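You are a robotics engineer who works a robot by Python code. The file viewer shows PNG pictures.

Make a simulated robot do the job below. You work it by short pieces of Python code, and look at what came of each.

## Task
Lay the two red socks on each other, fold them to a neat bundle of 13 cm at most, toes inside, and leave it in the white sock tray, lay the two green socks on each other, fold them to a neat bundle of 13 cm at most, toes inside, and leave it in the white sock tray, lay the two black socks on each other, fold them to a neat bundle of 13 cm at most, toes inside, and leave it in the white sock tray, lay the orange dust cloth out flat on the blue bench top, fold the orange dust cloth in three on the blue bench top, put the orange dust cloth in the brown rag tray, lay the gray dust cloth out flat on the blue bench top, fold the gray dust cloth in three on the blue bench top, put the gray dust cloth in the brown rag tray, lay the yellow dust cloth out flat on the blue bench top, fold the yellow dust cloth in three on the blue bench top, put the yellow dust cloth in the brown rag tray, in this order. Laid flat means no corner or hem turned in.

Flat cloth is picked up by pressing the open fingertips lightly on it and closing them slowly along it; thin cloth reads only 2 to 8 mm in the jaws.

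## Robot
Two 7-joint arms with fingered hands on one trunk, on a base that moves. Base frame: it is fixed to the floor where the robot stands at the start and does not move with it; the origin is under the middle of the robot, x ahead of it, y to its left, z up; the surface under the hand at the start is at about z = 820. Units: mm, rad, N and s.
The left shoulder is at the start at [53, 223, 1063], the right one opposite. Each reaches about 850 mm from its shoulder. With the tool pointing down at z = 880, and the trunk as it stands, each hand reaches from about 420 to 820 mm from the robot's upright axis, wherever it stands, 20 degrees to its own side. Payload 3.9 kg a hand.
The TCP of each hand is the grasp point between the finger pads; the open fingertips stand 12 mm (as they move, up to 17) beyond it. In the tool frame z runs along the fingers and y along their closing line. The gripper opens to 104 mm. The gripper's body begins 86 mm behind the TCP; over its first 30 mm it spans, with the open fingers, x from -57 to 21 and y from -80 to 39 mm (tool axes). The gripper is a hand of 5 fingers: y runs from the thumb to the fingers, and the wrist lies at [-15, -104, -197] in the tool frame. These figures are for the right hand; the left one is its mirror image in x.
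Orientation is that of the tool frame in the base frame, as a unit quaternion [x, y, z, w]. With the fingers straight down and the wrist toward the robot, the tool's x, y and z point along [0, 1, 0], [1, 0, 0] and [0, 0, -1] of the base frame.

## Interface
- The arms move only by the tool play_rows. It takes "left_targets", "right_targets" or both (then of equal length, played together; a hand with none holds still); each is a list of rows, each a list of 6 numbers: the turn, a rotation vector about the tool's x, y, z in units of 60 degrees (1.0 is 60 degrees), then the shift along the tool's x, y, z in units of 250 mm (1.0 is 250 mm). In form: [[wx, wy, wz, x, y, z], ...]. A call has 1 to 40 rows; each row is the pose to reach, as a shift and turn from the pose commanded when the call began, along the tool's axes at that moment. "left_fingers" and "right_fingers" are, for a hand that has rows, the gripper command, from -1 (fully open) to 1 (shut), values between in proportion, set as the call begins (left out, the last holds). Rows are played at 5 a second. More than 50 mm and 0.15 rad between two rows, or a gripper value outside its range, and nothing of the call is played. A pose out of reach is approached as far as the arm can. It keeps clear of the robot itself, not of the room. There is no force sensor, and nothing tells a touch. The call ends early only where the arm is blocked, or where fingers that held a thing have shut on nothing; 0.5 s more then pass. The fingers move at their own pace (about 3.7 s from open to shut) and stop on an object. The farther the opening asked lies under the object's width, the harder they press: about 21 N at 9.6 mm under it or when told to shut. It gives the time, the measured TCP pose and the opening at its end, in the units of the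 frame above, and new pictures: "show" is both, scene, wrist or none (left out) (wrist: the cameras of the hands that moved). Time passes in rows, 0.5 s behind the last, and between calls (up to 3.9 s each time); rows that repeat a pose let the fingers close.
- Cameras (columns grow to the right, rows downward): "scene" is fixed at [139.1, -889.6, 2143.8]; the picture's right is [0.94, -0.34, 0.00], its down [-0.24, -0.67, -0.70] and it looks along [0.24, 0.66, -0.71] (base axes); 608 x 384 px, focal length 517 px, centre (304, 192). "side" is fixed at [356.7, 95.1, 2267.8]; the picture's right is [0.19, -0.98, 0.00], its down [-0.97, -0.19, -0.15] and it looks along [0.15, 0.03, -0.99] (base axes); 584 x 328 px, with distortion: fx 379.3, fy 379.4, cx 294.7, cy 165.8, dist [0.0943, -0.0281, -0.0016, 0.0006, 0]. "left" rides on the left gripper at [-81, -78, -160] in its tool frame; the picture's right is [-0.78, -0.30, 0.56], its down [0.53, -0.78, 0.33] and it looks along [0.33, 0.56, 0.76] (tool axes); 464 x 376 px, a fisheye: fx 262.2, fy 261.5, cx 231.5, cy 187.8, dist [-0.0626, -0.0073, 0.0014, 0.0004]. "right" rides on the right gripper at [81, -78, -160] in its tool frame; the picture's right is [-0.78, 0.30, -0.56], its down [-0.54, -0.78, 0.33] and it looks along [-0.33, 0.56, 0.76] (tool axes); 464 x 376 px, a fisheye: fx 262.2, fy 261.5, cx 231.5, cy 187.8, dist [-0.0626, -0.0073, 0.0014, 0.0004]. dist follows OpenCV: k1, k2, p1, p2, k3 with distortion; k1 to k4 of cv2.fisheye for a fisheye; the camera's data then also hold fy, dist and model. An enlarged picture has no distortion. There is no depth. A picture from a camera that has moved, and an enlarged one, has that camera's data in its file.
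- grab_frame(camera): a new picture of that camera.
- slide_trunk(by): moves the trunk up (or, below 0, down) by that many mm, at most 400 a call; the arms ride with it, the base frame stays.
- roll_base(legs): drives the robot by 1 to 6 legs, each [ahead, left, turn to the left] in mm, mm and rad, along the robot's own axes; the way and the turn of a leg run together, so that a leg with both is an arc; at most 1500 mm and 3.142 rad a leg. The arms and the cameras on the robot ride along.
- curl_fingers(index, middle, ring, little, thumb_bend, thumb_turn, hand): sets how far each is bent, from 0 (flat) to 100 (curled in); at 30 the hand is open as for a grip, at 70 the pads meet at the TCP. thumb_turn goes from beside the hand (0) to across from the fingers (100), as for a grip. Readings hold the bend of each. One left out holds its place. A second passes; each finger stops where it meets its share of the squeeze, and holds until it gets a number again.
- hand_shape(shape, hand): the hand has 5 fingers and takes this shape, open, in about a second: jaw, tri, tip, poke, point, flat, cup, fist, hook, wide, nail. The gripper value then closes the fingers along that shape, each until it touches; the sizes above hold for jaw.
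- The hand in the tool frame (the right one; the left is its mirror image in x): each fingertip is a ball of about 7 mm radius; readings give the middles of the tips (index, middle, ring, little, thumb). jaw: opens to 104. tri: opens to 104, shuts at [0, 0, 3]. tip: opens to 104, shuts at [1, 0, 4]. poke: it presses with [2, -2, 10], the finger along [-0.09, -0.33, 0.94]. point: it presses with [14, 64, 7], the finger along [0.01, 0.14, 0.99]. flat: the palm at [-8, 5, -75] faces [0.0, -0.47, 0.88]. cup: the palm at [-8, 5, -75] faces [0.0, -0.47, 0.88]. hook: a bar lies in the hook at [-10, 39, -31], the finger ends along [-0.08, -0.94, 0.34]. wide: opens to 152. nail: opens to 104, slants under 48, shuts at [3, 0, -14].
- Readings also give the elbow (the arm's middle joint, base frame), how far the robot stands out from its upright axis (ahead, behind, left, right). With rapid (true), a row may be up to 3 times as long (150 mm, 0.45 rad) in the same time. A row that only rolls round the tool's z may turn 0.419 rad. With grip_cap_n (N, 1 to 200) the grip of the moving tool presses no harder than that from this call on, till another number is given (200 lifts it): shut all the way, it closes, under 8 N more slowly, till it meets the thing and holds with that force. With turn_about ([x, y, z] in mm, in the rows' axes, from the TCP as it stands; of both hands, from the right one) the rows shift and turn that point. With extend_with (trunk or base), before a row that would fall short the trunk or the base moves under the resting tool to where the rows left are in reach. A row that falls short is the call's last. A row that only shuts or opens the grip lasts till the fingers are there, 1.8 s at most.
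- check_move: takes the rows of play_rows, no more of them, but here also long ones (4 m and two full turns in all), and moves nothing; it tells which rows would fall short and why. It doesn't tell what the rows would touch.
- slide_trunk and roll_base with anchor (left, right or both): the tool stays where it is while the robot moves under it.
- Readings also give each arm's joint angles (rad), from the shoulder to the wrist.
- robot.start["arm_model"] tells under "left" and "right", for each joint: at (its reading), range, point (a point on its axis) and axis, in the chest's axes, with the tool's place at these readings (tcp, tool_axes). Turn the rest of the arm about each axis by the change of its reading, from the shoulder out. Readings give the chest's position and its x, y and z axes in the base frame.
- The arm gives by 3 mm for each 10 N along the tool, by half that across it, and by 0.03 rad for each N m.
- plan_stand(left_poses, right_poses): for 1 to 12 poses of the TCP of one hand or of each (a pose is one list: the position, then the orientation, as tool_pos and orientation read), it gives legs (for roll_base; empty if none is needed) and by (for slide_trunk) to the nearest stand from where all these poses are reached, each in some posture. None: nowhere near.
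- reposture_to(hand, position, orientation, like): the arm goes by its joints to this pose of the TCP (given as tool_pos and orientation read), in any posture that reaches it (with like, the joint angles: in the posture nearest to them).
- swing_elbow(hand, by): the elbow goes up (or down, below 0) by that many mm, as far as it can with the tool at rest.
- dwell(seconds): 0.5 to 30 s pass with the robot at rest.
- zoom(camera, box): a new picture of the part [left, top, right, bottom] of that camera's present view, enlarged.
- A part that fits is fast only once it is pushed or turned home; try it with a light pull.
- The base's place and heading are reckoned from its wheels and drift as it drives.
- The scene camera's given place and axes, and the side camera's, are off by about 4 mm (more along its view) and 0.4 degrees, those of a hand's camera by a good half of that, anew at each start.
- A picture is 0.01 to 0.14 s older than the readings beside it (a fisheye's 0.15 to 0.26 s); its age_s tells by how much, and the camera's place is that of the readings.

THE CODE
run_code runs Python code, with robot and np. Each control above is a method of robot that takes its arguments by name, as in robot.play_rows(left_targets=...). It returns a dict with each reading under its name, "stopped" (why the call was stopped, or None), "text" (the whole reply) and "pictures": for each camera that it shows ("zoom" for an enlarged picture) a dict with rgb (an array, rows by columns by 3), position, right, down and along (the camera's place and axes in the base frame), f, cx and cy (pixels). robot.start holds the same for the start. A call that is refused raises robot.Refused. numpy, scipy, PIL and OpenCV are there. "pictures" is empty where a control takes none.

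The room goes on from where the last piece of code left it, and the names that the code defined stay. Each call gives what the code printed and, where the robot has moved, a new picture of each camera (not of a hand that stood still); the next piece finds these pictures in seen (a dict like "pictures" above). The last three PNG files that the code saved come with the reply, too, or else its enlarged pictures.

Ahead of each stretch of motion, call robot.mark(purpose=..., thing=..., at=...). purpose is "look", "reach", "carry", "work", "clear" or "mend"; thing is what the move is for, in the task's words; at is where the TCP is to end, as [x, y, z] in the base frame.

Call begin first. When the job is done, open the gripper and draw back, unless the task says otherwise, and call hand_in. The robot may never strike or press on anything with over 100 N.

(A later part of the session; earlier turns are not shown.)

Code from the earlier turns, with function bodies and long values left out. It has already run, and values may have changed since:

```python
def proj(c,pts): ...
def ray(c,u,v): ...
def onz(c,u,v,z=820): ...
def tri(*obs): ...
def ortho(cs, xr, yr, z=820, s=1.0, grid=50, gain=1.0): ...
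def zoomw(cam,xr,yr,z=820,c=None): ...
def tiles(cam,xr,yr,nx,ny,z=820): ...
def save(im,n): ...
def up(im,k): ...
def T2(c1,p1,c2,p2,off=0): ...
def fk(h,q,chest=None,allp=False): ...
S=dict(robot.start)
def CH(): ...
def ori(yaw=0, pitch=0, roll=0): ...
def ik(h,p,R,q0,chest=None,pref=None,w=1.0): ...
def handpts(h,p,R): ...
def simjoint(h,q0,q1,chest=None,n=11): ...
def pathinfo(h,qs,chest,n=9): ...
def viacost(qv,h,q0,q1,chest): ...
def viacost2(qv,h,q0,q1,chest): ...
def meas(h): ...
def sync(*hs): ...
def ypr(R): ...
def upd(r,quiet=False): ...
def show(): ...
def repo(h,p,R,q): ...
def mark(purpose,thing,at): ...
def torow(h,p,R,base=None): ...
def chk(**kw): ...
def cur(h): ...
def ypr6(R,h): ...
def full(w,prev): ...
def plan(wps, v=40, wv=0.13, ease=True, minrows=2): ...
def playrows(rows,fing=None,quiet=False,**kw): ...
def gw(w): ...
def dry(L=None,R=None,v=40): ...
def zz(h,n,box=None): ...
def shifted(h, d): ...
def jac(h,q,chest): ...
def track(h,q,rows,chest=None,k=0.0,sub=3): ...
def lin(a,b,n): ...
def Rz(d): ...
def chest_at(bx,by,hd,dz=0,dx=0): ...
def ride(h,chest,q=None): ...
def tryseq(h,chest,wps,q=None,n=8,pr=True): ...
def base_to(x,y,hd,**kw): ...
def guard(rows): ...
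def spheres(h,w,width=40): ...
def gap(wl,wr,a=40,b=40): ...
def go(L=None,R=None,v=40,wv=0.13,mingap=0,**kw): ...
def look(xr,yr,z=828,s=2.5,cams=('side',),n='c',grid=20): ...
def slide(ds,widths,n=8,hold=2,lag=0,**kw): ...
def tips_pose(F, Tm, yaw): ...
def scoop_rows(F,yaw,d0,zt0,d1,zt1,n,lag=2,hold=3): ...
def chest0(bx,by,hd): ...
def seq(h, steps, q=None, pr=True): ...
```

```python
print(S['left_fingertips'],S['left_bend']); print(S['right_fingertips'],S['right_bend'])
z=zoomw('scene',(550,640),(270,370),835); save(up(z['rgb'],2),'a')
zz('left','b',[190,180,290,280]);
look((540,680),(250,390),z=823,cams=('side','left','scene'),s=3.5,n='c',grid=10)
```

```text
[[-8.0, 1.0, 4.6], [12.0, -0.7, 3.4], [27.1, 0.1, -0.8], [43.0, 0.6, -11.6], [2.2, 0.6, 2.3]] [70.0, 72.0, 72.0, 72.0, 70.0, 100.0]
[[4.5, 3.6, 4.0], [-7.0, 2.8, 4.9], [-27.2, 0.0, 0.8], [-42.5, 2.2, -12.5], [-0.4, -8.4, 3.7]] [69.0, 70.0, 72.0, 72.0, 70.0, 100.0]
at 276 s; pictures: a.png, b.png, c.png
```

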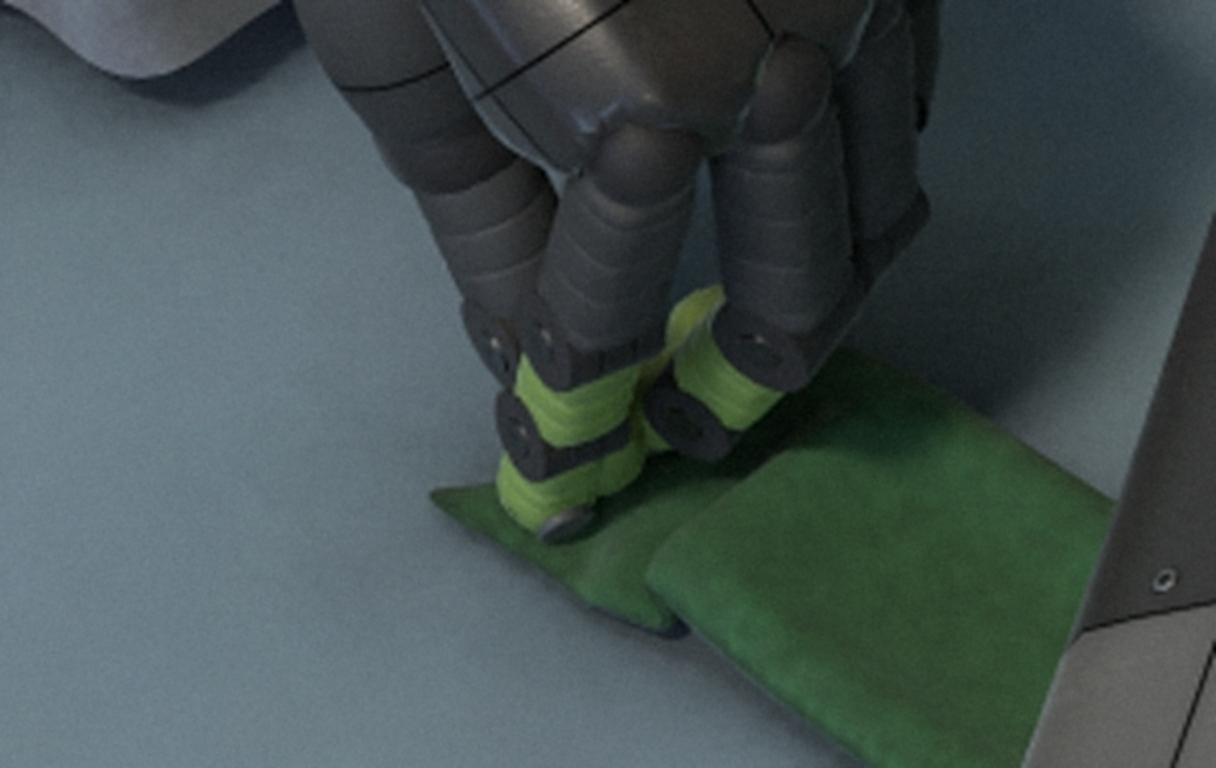

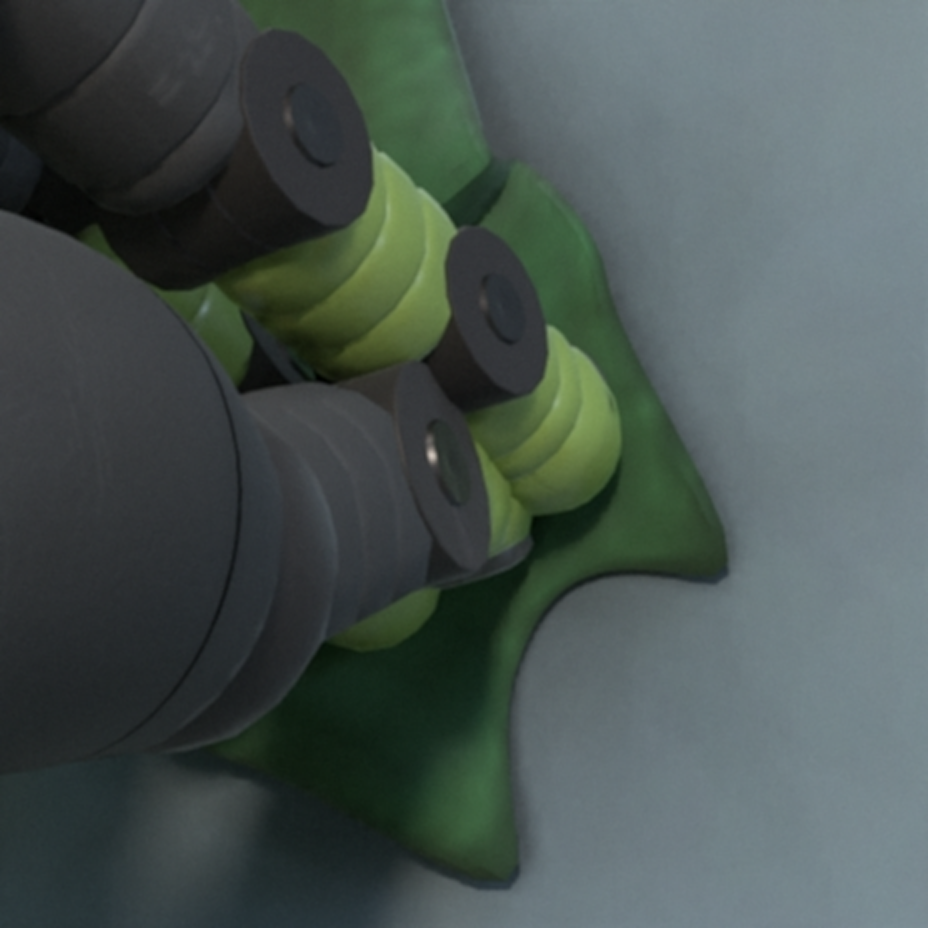

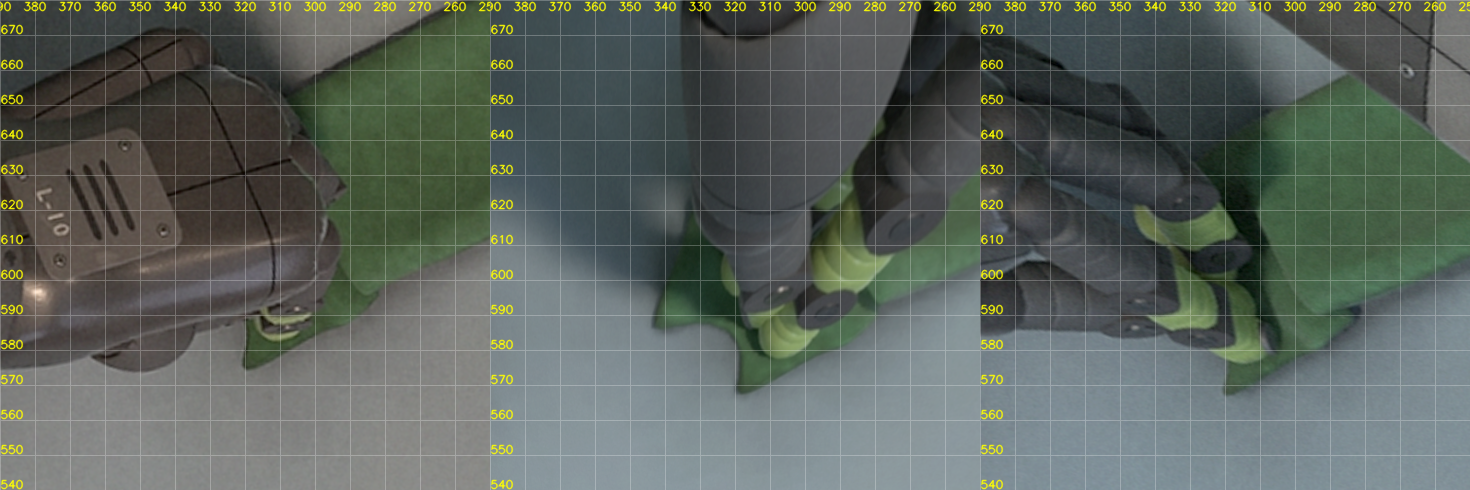

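```python
mark('mend','green socks',[590,317,832])
c=cur('left')
playrows({'left':np.array([c+np.array([-0.8,2,0,0,1,0])*min(1,i/4) for i in range(1,8)])},{'left':gw(24)})
zz('left','a')
z=zoomw('scene',(550,640),(270,370),835); save(up(z['rgb'],2),'b'); print(S['left_fingertips'])
```

```text
left [592.3 314.4 833.7] ypr [-65.8   4.8   0.1] w 25.1 q [ 1.28  0.27 -0.74  1.08  1.42 -1.47 -0.94] elb [264.0, 457.0, 939.0] ('err', array([ 0.6, -0.1,  1.6]))
right [781.3 170.1 834.4] ypr [-8.1 -0.7  0.2] w 0.0 q [ 1.55  0.18 -1.25  0.81 -2.45  1.35 -2.03] elb [479.0, -62.0, 1015.0] ('err', array([0.7, 1.1, 3.2]))
t 277.6 base [38.9, 60.3, 0.34] chest [52.4, 65.6, 1068.8] 8.8 [-186.0, 206.0]
[[-6.0, 18.7, 4.2], [11.4, 19.1, 3.7], [27.5, 19.9, -0.1], [41.7, 22.4, -12.0], [0.1, -21.8, 3.1]]
at 278 s; pictures: scene, left, side, a.png, b.png
```

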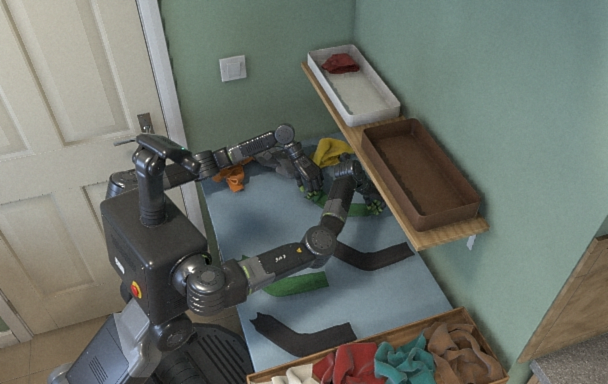

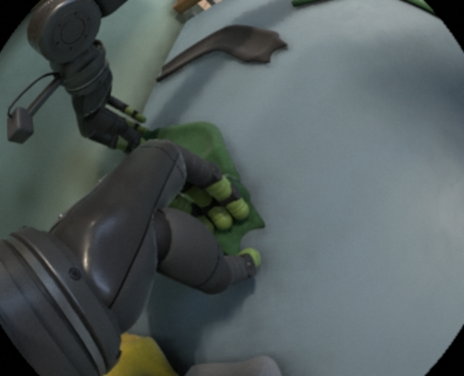

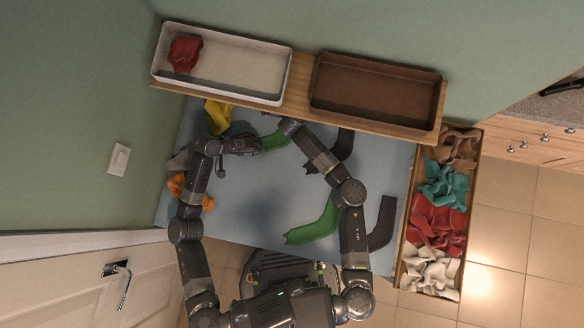

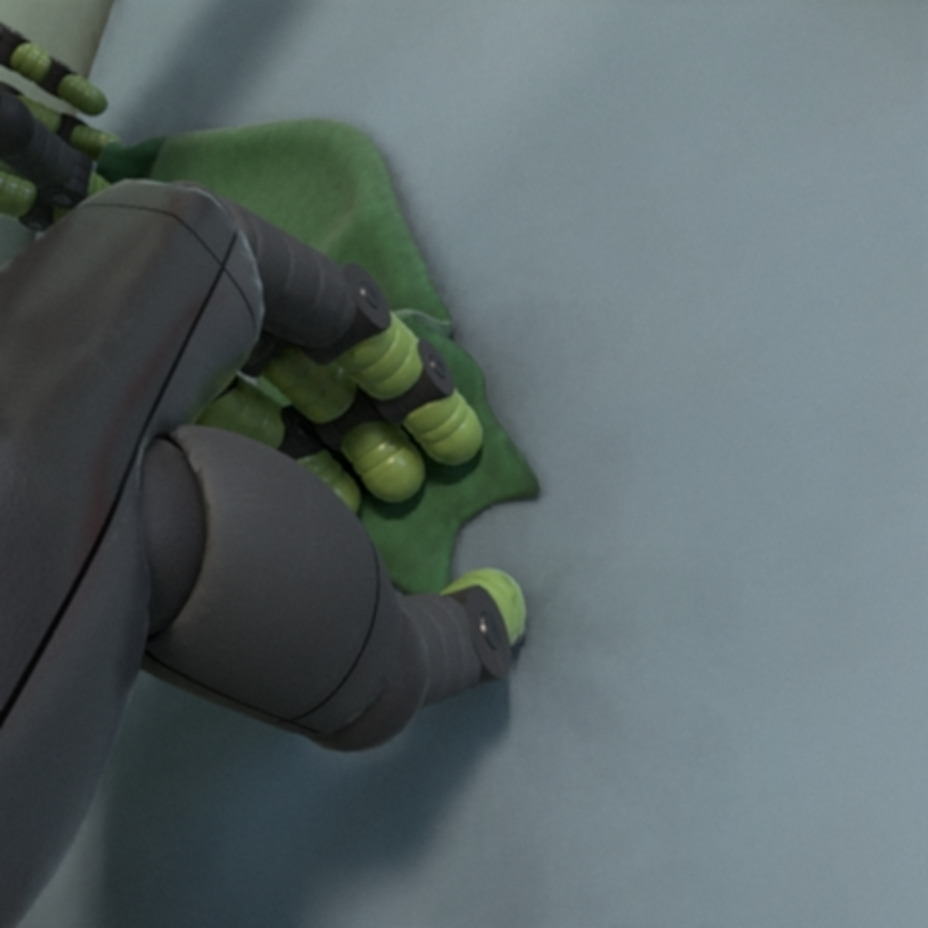

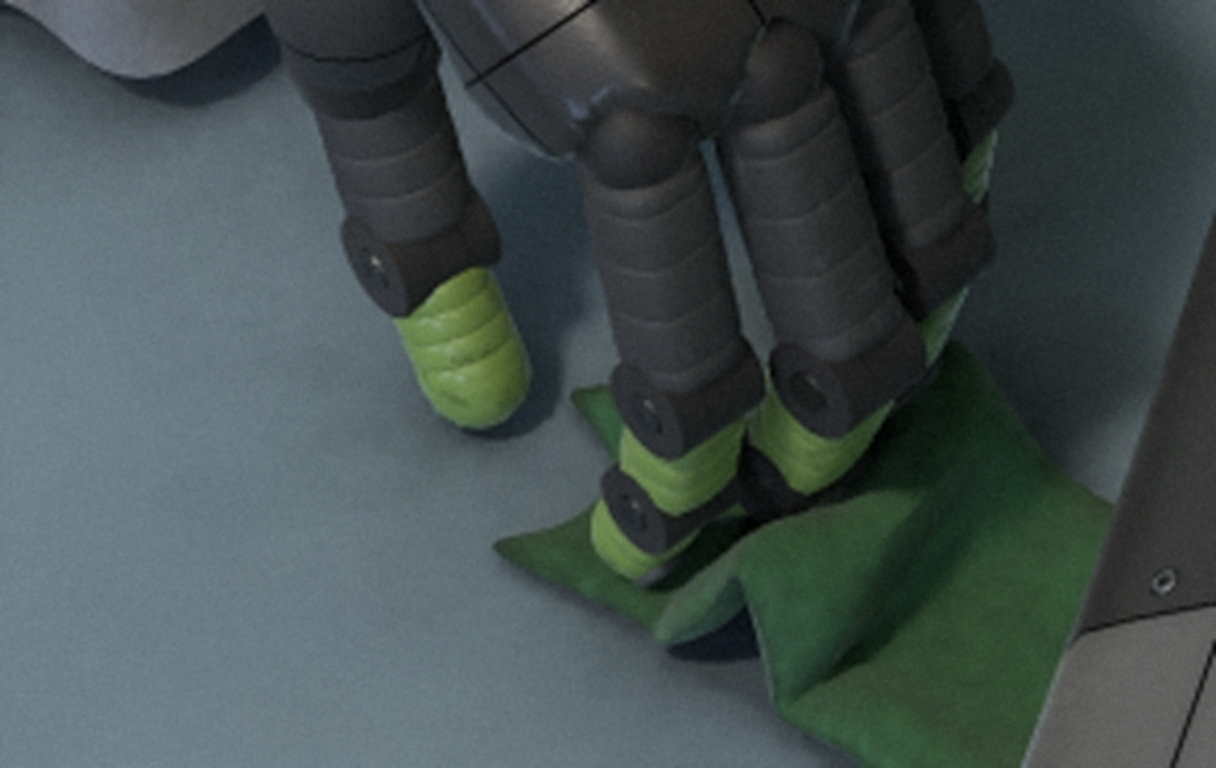

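```python
w=shifted('left',[0,-35,0]); 
go(L=[[w[0],w[1],832]],v=10,quiet=True)
go(L=[[w[0]+3,w[1]-4,848,-55,3,0],[588,321,856,24,1.5,0]],v=[12,30],wv=0.14,wl=36,quiet=False)
look((540,680),(250,390),z=824,cams=('side','left','scene'),s=3.5,n='c',grid=10)
zz('left','a');
```

```text
left [587.9 321.9 856. ] ypr [23.9  1.3 -0.1] w 34.6 q [ 1.21  0.25 -0.87  1.6   0.43 -1.7   0.91] elb [259.0, 448.0, 917.0] ('err', array([-0.1,  0.9, -0. ]))
right [781.4 170.2 834.3] ypr [-8.1 -0.7  0.1] w 0.0 q [ 1.55  0.18 -1.25  0.81 -2.45  1.35 -2.03] elb [479.0, -62.0, 1014.0] ('err', array([0.8, 1.2, 3.1]))
t 282.5 base [38.9, 60.3, 0.34] chest [52.6, 65.7, 1068.5] 8.8 [-186.0, 206.0]
at 283 s; pictures: scene, left, side, c.png, a.png
```

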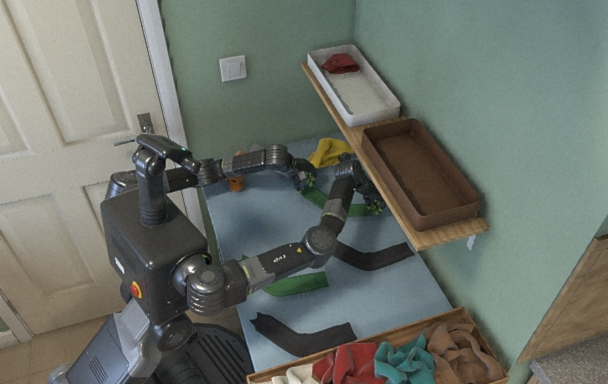

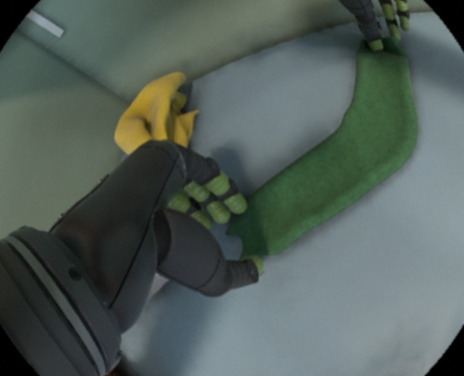

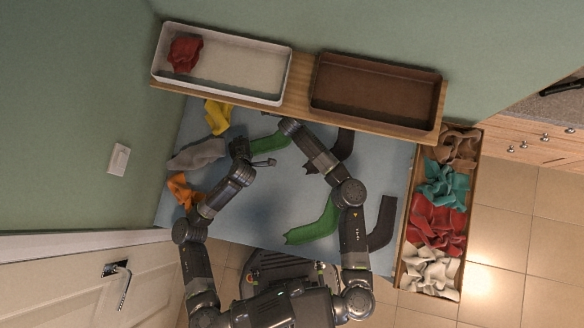

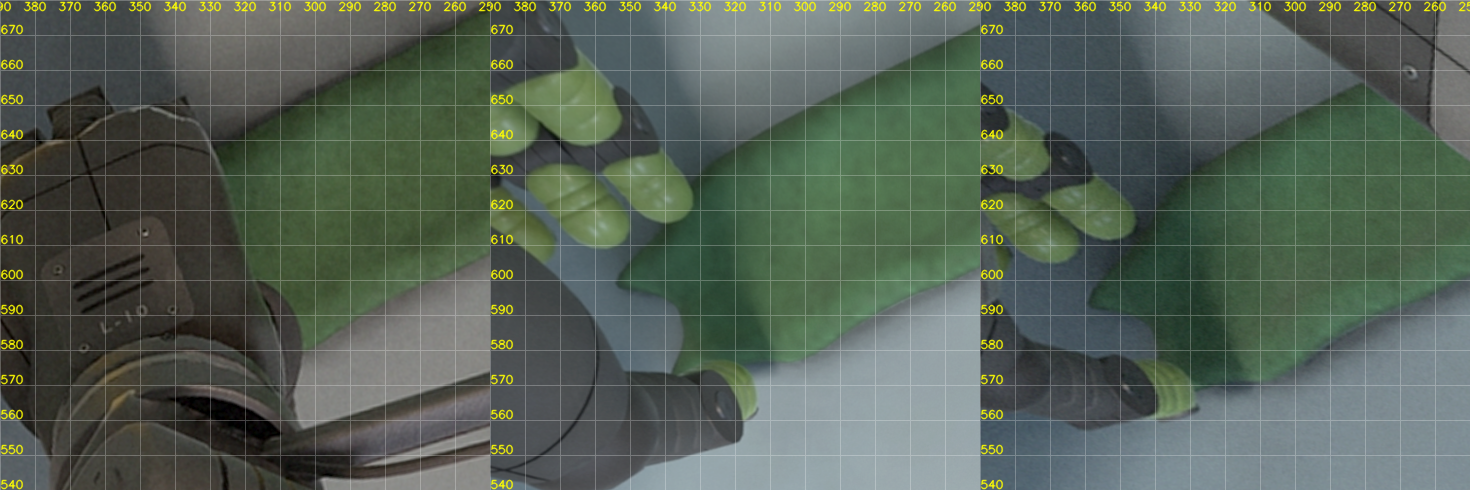

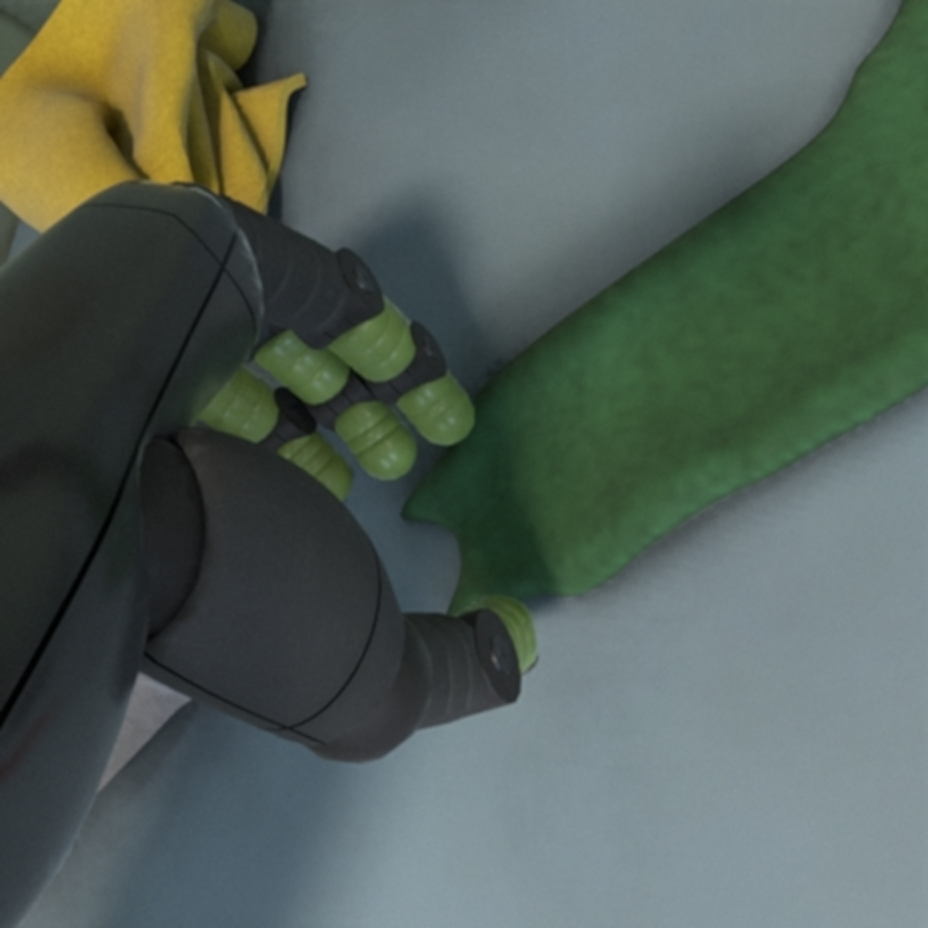

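```python
go(L=[[595,316,842,26,2,0],[595.5,315,831.5]],v=[14,8])
slide({'left':[0,0,0]},{'left':0},n=5,hold=2)
print(S['left_fingertips'])
zz('left','a');
z=zoomw('scene',(550,640),(270,370),835); save(up(z['rgb'],2),'b')
```

```text
left [596.  315.8 833.1] ypr [26.1  2.  -0.2] w 34.6 q [ 1.18  0.22 -0.9   1.56  0.37 -1.66  0.95] elb [258.0, 438.0, 907.0] ('err', array([0.5, 0.8, 1.6]))
right [781.3 170.1 834.4] ypr [-8.1 -0.7  0.1] w 0.0 q [ 1.55  0.18 -1.25  0.81 -2.45  1.35 -2.03] elb [479.0, -62.0, 1014.0] ('err', array([0.7, 1.1, 3.2]))
t 283.5 base [38.9, 60.3, 0.342] chest [52.6, 65.6, 1068.6] 8.8 [-186.0, 206.0]
left [596.1 315.8 833.2] ypr [26.1  2.  -0.2] w 0.0 q [ 1.18  0.22 -0.9   1.56  0.37 -1.66  0.95] elb [258.0, 438.0, 907.0] ('err', array([0.6, 0.8, 1.7]))
right [781.1 170.  834.3] ypr [-8.1 -0.7  0.1] w 0.0 q [ 1.55  0.18 -1.25  0.8  -2.45  1.35 -2.04] elb [479.0, -61.0, 1014.0] ('err', array([0.5, 1. , 3.1]))
t 286.9 base [38.8, 60.3, 0.34] chest [52.1, 65.4, 1068.5] 8.8 [-186.0, 206.0]
[[-5.0, 4.0, 4.6], [9.7, 4.4, 2.9], [27.0, 0.6, 1.1], [43.1, 0.9, -11.3], [-0.5, -10.1, 5.0]]
at 287 s; pictures: scene, left, side, a.png, b.png
```

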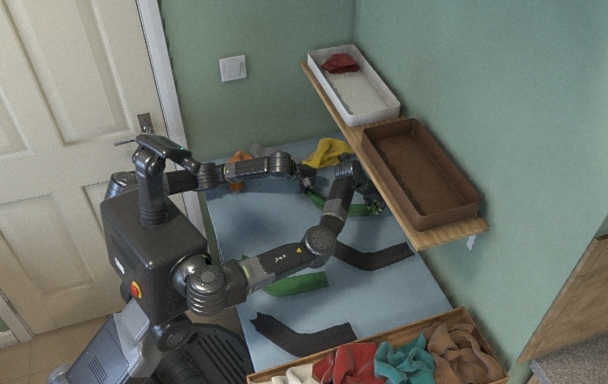

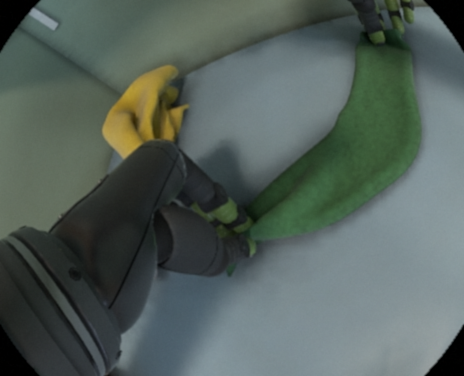

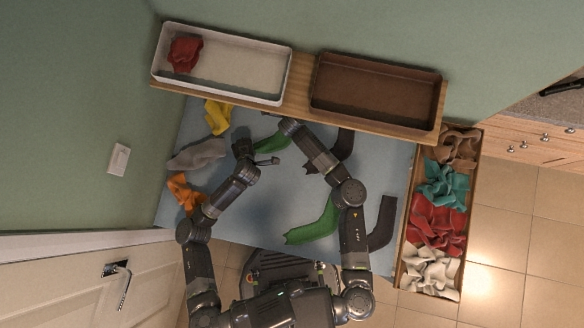

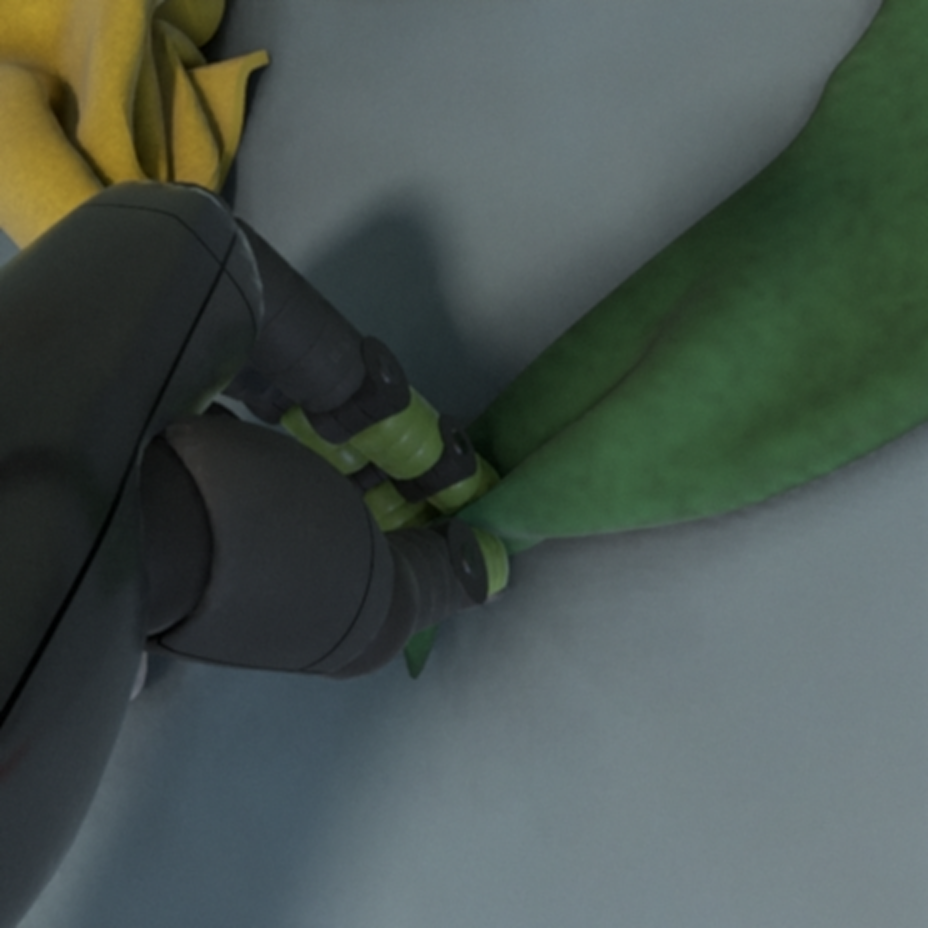

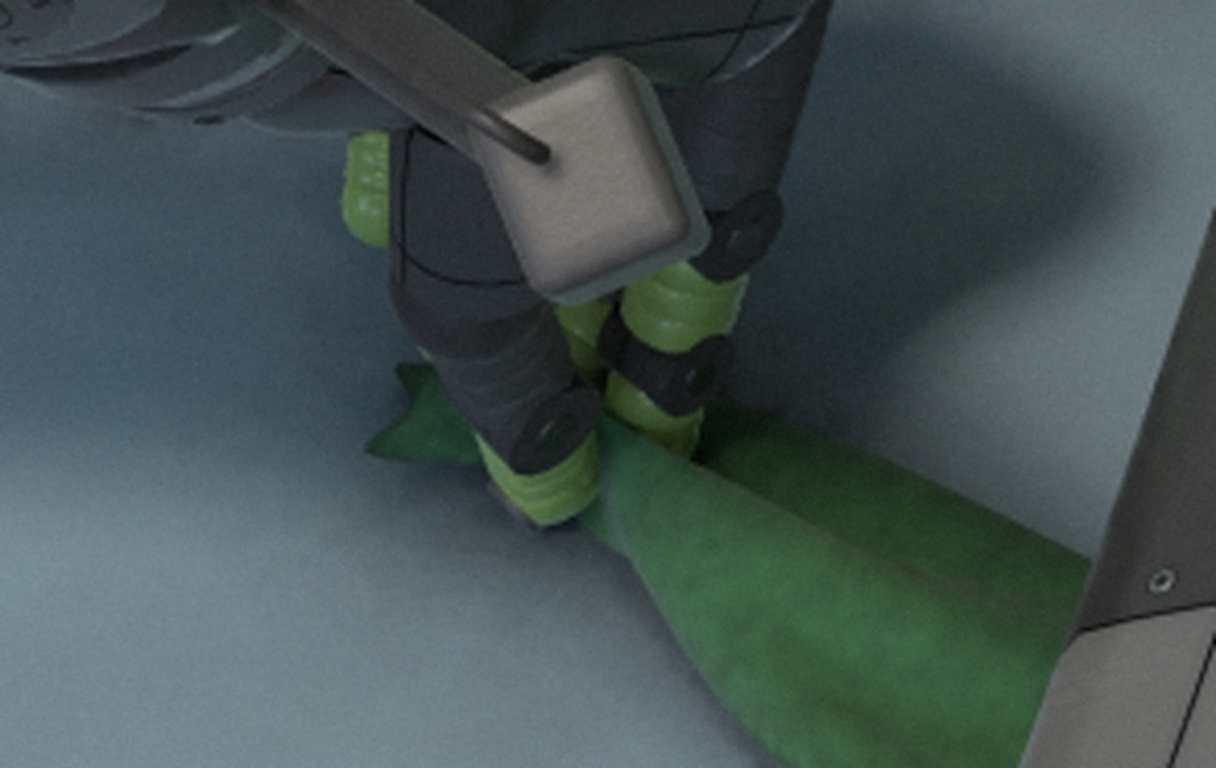

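```python
mark('carry','green socks',[303,95,840])
l=cur('left'); r_=cur('right')
D=[np.array([-8,-10,35]),np.array([-55,-35,62]),np.array([-100,-55,95]),np.array([-115,-60,125])]
go(L=[list(l[:3]+d) for d in D],R=[list(r_[:3]+d) for d in D],v=[18,30,30,30])
z=zoomw('scene',(440,720),(60,320),900); save(up(z['rgb'],2),'b')
for st in [(-130,-60,10),(-140,-60,15)]:
    ch=chest_at(*st); print(st,ride('left',ch).round(),ride('right',ch).round())
    tryseq('left',ch,[[285,60,930,30,2,0],[303,95,838]]); tryseq('right',ch,[[480,-80,930,-8,0,0],[499,-44,838]])
```

```text
left [480.4 256.  955.3] ypr [26.1  1.9 -0. ] w 0.0 q [ 1.56  0.33 -1.1   2.    0.84 -2.02  1.41] elb [277.0, 478.0, 1020.0] ('err', array([-0.1,  1. , -1.2]))
right [665.3 109.4 955.9] ypr [-8.2 -0.9  0. ] w 0.0 q [ 1.69  0.52 -1.22  1.57 -2.26  1.81 -1.8 ] elb [489.0, -170.0, 1059.0] ('err', array([-0.3,  0.4, -0.3]))
t 289.2 base [38.8, 60.3, 0.34] chest [52.8, 65.2, 1067.9] 8.8 [-186.0, 206.0]
(-130, -60, 10) [338.  59. 956.  17.   2.   0.] [ 496. -117.  957.  -18.   -1.    0.]
  left [285.  60. 930.  30.   2.   0.] q [ 1.79  0.36 -1.42  2.14  1.09 -2.01  1.96] elb [ 174.  318. 1087.] ymax 320.0 zmin 1032.0 wr [ 181.   17. 1123.] err 0
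  left [303.  95. 838.  30.   2.   0.] q [ 1.64  0.48 -1.6   2.14  0.84 -1.83  1.93] elb [ 154.  352. 1038.] ymax 352.0 zmin 1038.0 wr [ 199.   52. 1031.] err 0
  right [480. -80. 930.  -8.   0.   0.] q [ 1.64  0.49 -1.25  1.64 -2.28  1.73 -1.84] elb [ 280. -356. 1043.] ymax -356.0 zmin 1043.0 wr [ 374.  -80. 1127.] err 0
  right [499. -44. 838.  -8.   0.   0.] q [ 1.51  0.39 -1.35  1.5  -2.41  1.57 -1.79] elb [ 281. -324. 1001.] ymax -324.0 zmin 1001.0 wr [ 393.  -44. 1035.] err 0
(-140, -60, 15) [315.  99. 956.  22.   2.   0.] [488. -62. 957. -13.  -1.   0.]
  left [285.  60. 930.  30.   2.   0.] q [ 1.73  0.25 -1.37  2.04  1.   -2.01  1.84] elb [ 148.  313. 1068.] ymax 336.0 zmin 1029.0 wr [ 181.   17. 1123.] err 0
  left [303.  95. 838.  30.   2.   0.] q [ 1.58  0.37 -1.53  2.04  0.79 -1.82  1.81] elb [ 126.  346. 1020.] ymax 346.0 zmin 1020.0 wr [ 199.   52. 1031.] err 0
  right [480. -80. 930.  -8.   0.   0.] q [ 1.63  0.61 -1.23  1.69 -2.27  1.74 -1.83] elb [ 285. -357. 1041.] ymax -330.0 zmin 1041.0 wr [ 374.  -80. 1127.] err 0
  right [499. -44. 838.  -8.   0.   0.] q [ 1.5   0.51 -1.32  1.56 -2.41  1.58 -1.77] elb [ 287. -326. 1000.] ymax -326.0 zmin 1000.0 wr [ 393.  -44. 1035.] err 0
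at 289 s; pictures: scene, right, left, side, b.png
```

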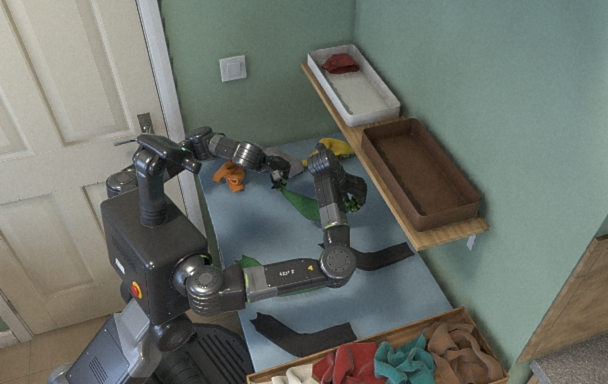

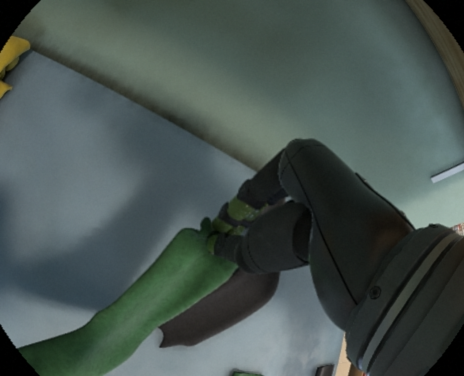

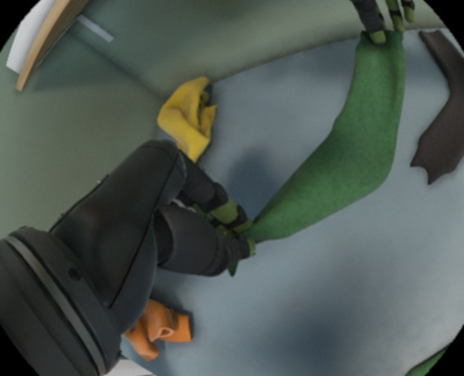

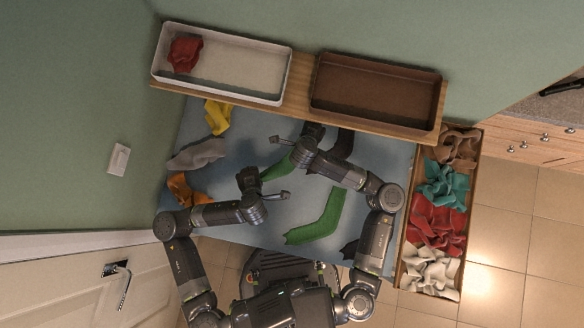

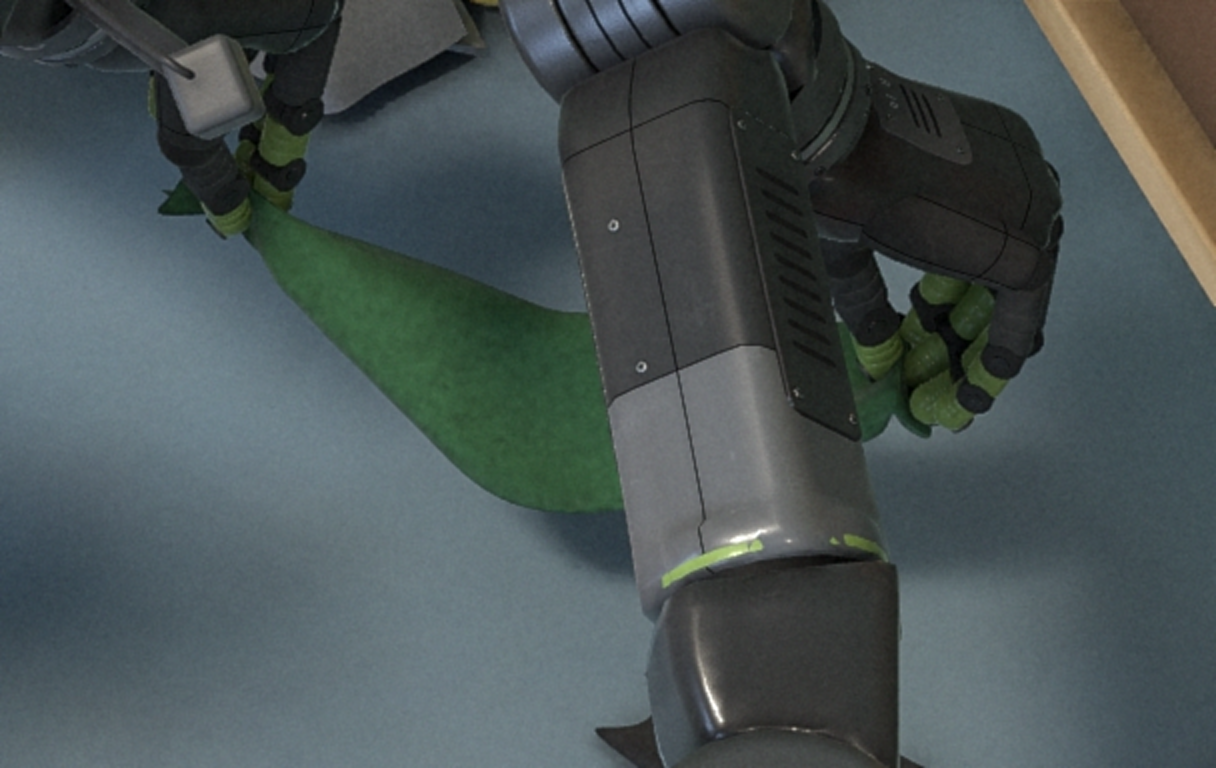

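```python
base_to(-140,-60,12)
zs=zoomw('side',(260,560),(-120,160),870); save(up(zs['rgb'],2),'a')
zc=zoomw('scene',(260,560),(-120,160),870); save(up(zc['rgb'],2),'b')
look((240,560),(-140,180),z=824,cams=('side','left','right'),s=1.7,n='c');
```

```text
left [328.6  75.1 955.2] ypr [18.4  1.9 -0.2] w 0.0 q [ 1.56  0.33 -1.1   2.    0.84 -2.01  1.41] elb [155.0, 322.0, 1020.0] ('err', array([0., 0., 0.]))
right [492.  -95.  955.9] ypr [-15.8  -0.9  -0. ] w 0.0 q [ 1.69  0.52 -1.22  1.57 -2.26  1.81 -1.8 ] elb [279.0, -348.0, 1059.0] ('err', array([0., 0., 0.]))
t 291.7 base [-137.4, -60.1, 0.212] chest [-121.1, -57.0, 1068.0] 8.9 [-186.0, 206.0]
at 292 s; pictures: scene, right, left, side, a.png, b.png, c.png
```

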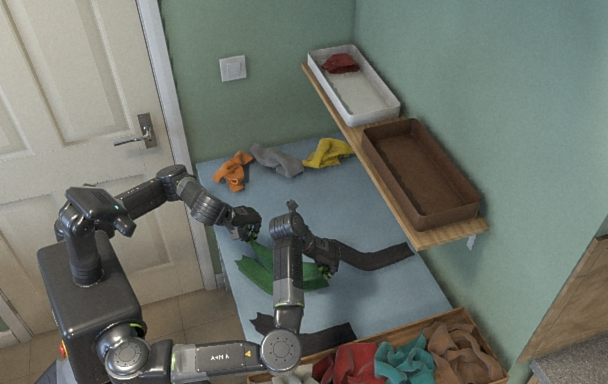

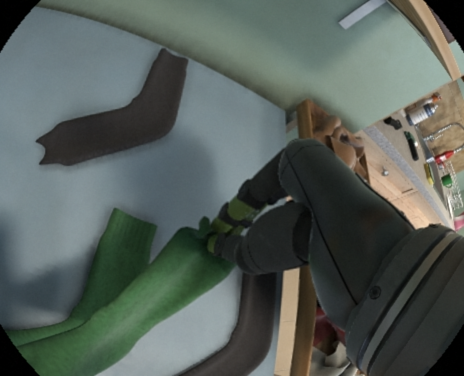

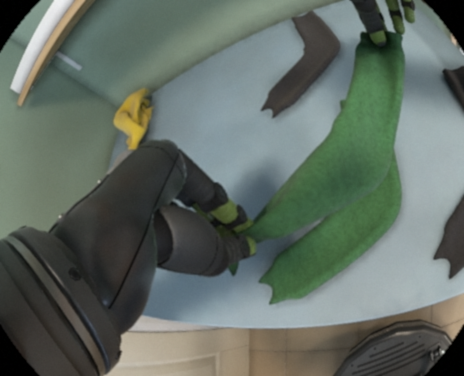

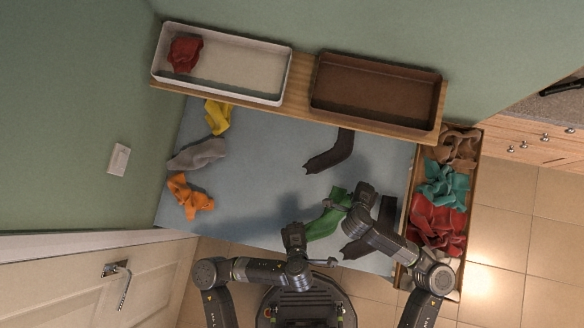

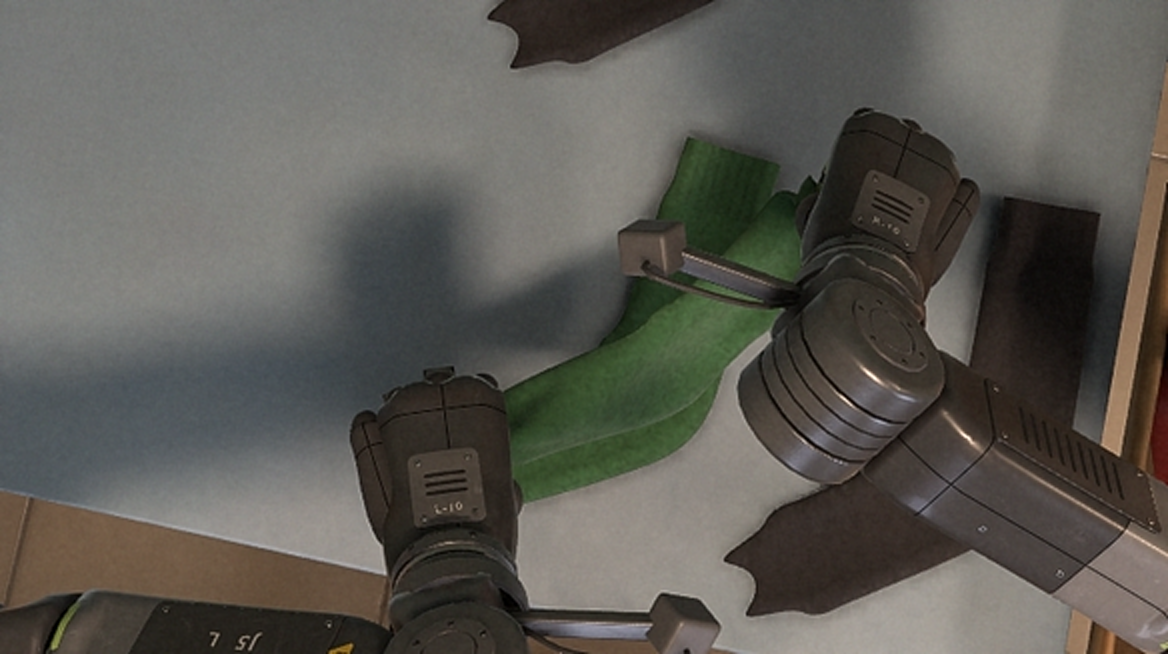

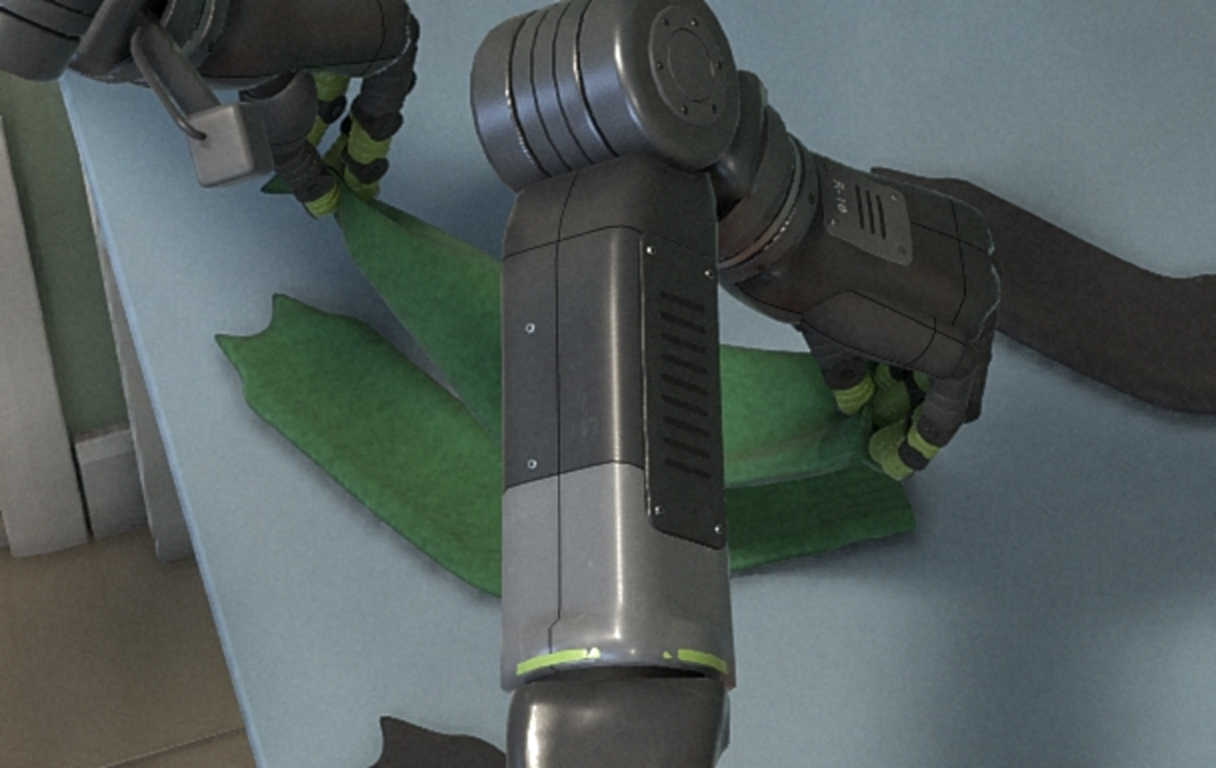

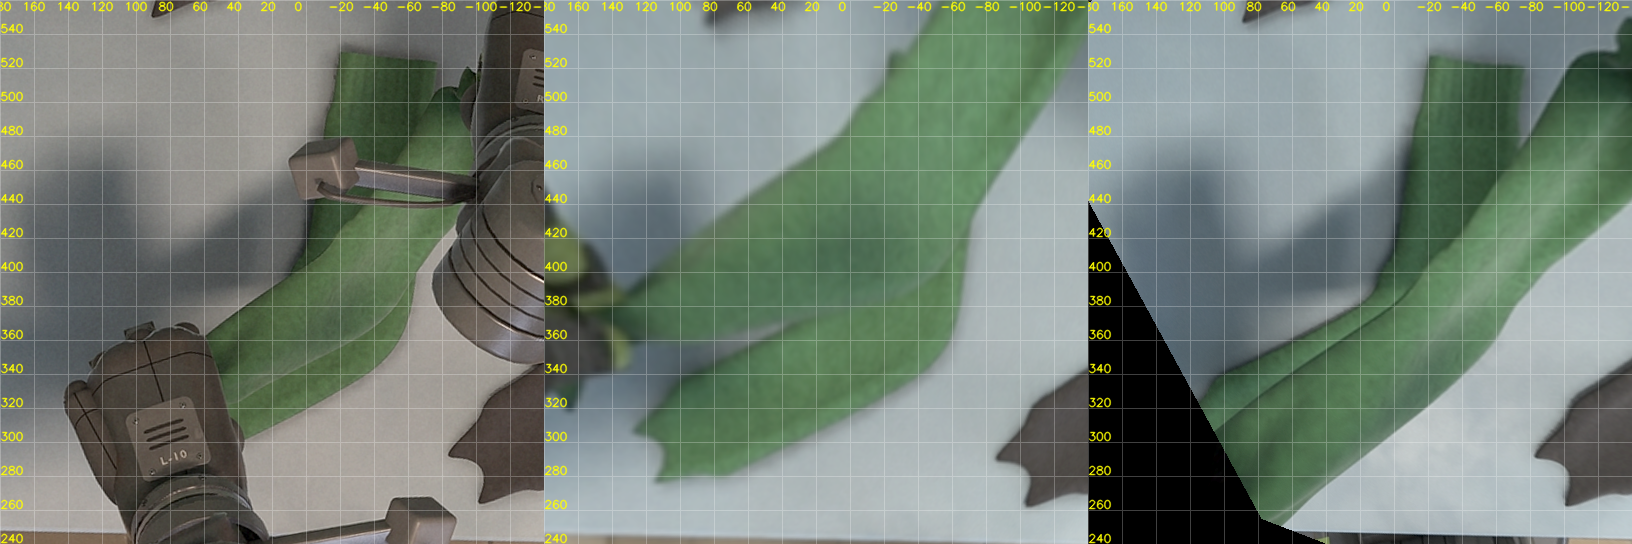

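```python
LT=np.array([305,91.]); RT=np.array([499.5,-46.]); hd_=np.array([-0.575,-0.818])
def lay(off,z,ly=28,lp=6,ry=-8,rp=-1): return [*(LT+hd_*off),z,ly,lp,0],[*(RT+hd_*off),z,ry,rp,0]
W=[lay(42,930,24,8),lay(33,905,26,8)]
go(L=[w[0] for w in W],R=[w[1] for w in W],v=[25,14])
look((240,560),(-140,180),z=826,cams=('side','left','right'),s=1.7,n='c');
zc=zoomw('scene',(260,560),(-120,160),870); save(up(zc['rgb'],2),'b')
```

```text
left [285.7  63.8 905.1] ypr [25.8  8.1 -0. ] w 0.0 q [ 1.78  0.34 -1.54  2.18  0.92 -1.93  1.94] elb [157.0, 323.0, 1084.0] ('err', array([-0.3, -0.2,  0.1]))
right [480.  -73.2 905.2] ypr [-8.1 -1.1  0. ] w 0.0 q [ 1.6   0.53 -1.26  1.64 -2.29  1.7  -1.83] elb [277.0, -351.0, 1033.0] ('err', array([-0.5, -0.2,  0.2]))
t 293.4 base [-137.4, -60.1, 0.212] chest [-121.8, -57.2, 1068.5] 8.8 [-186.0, 206.0]
at 294 s; pictures: scene, right, left, side, c.png, b.png
```

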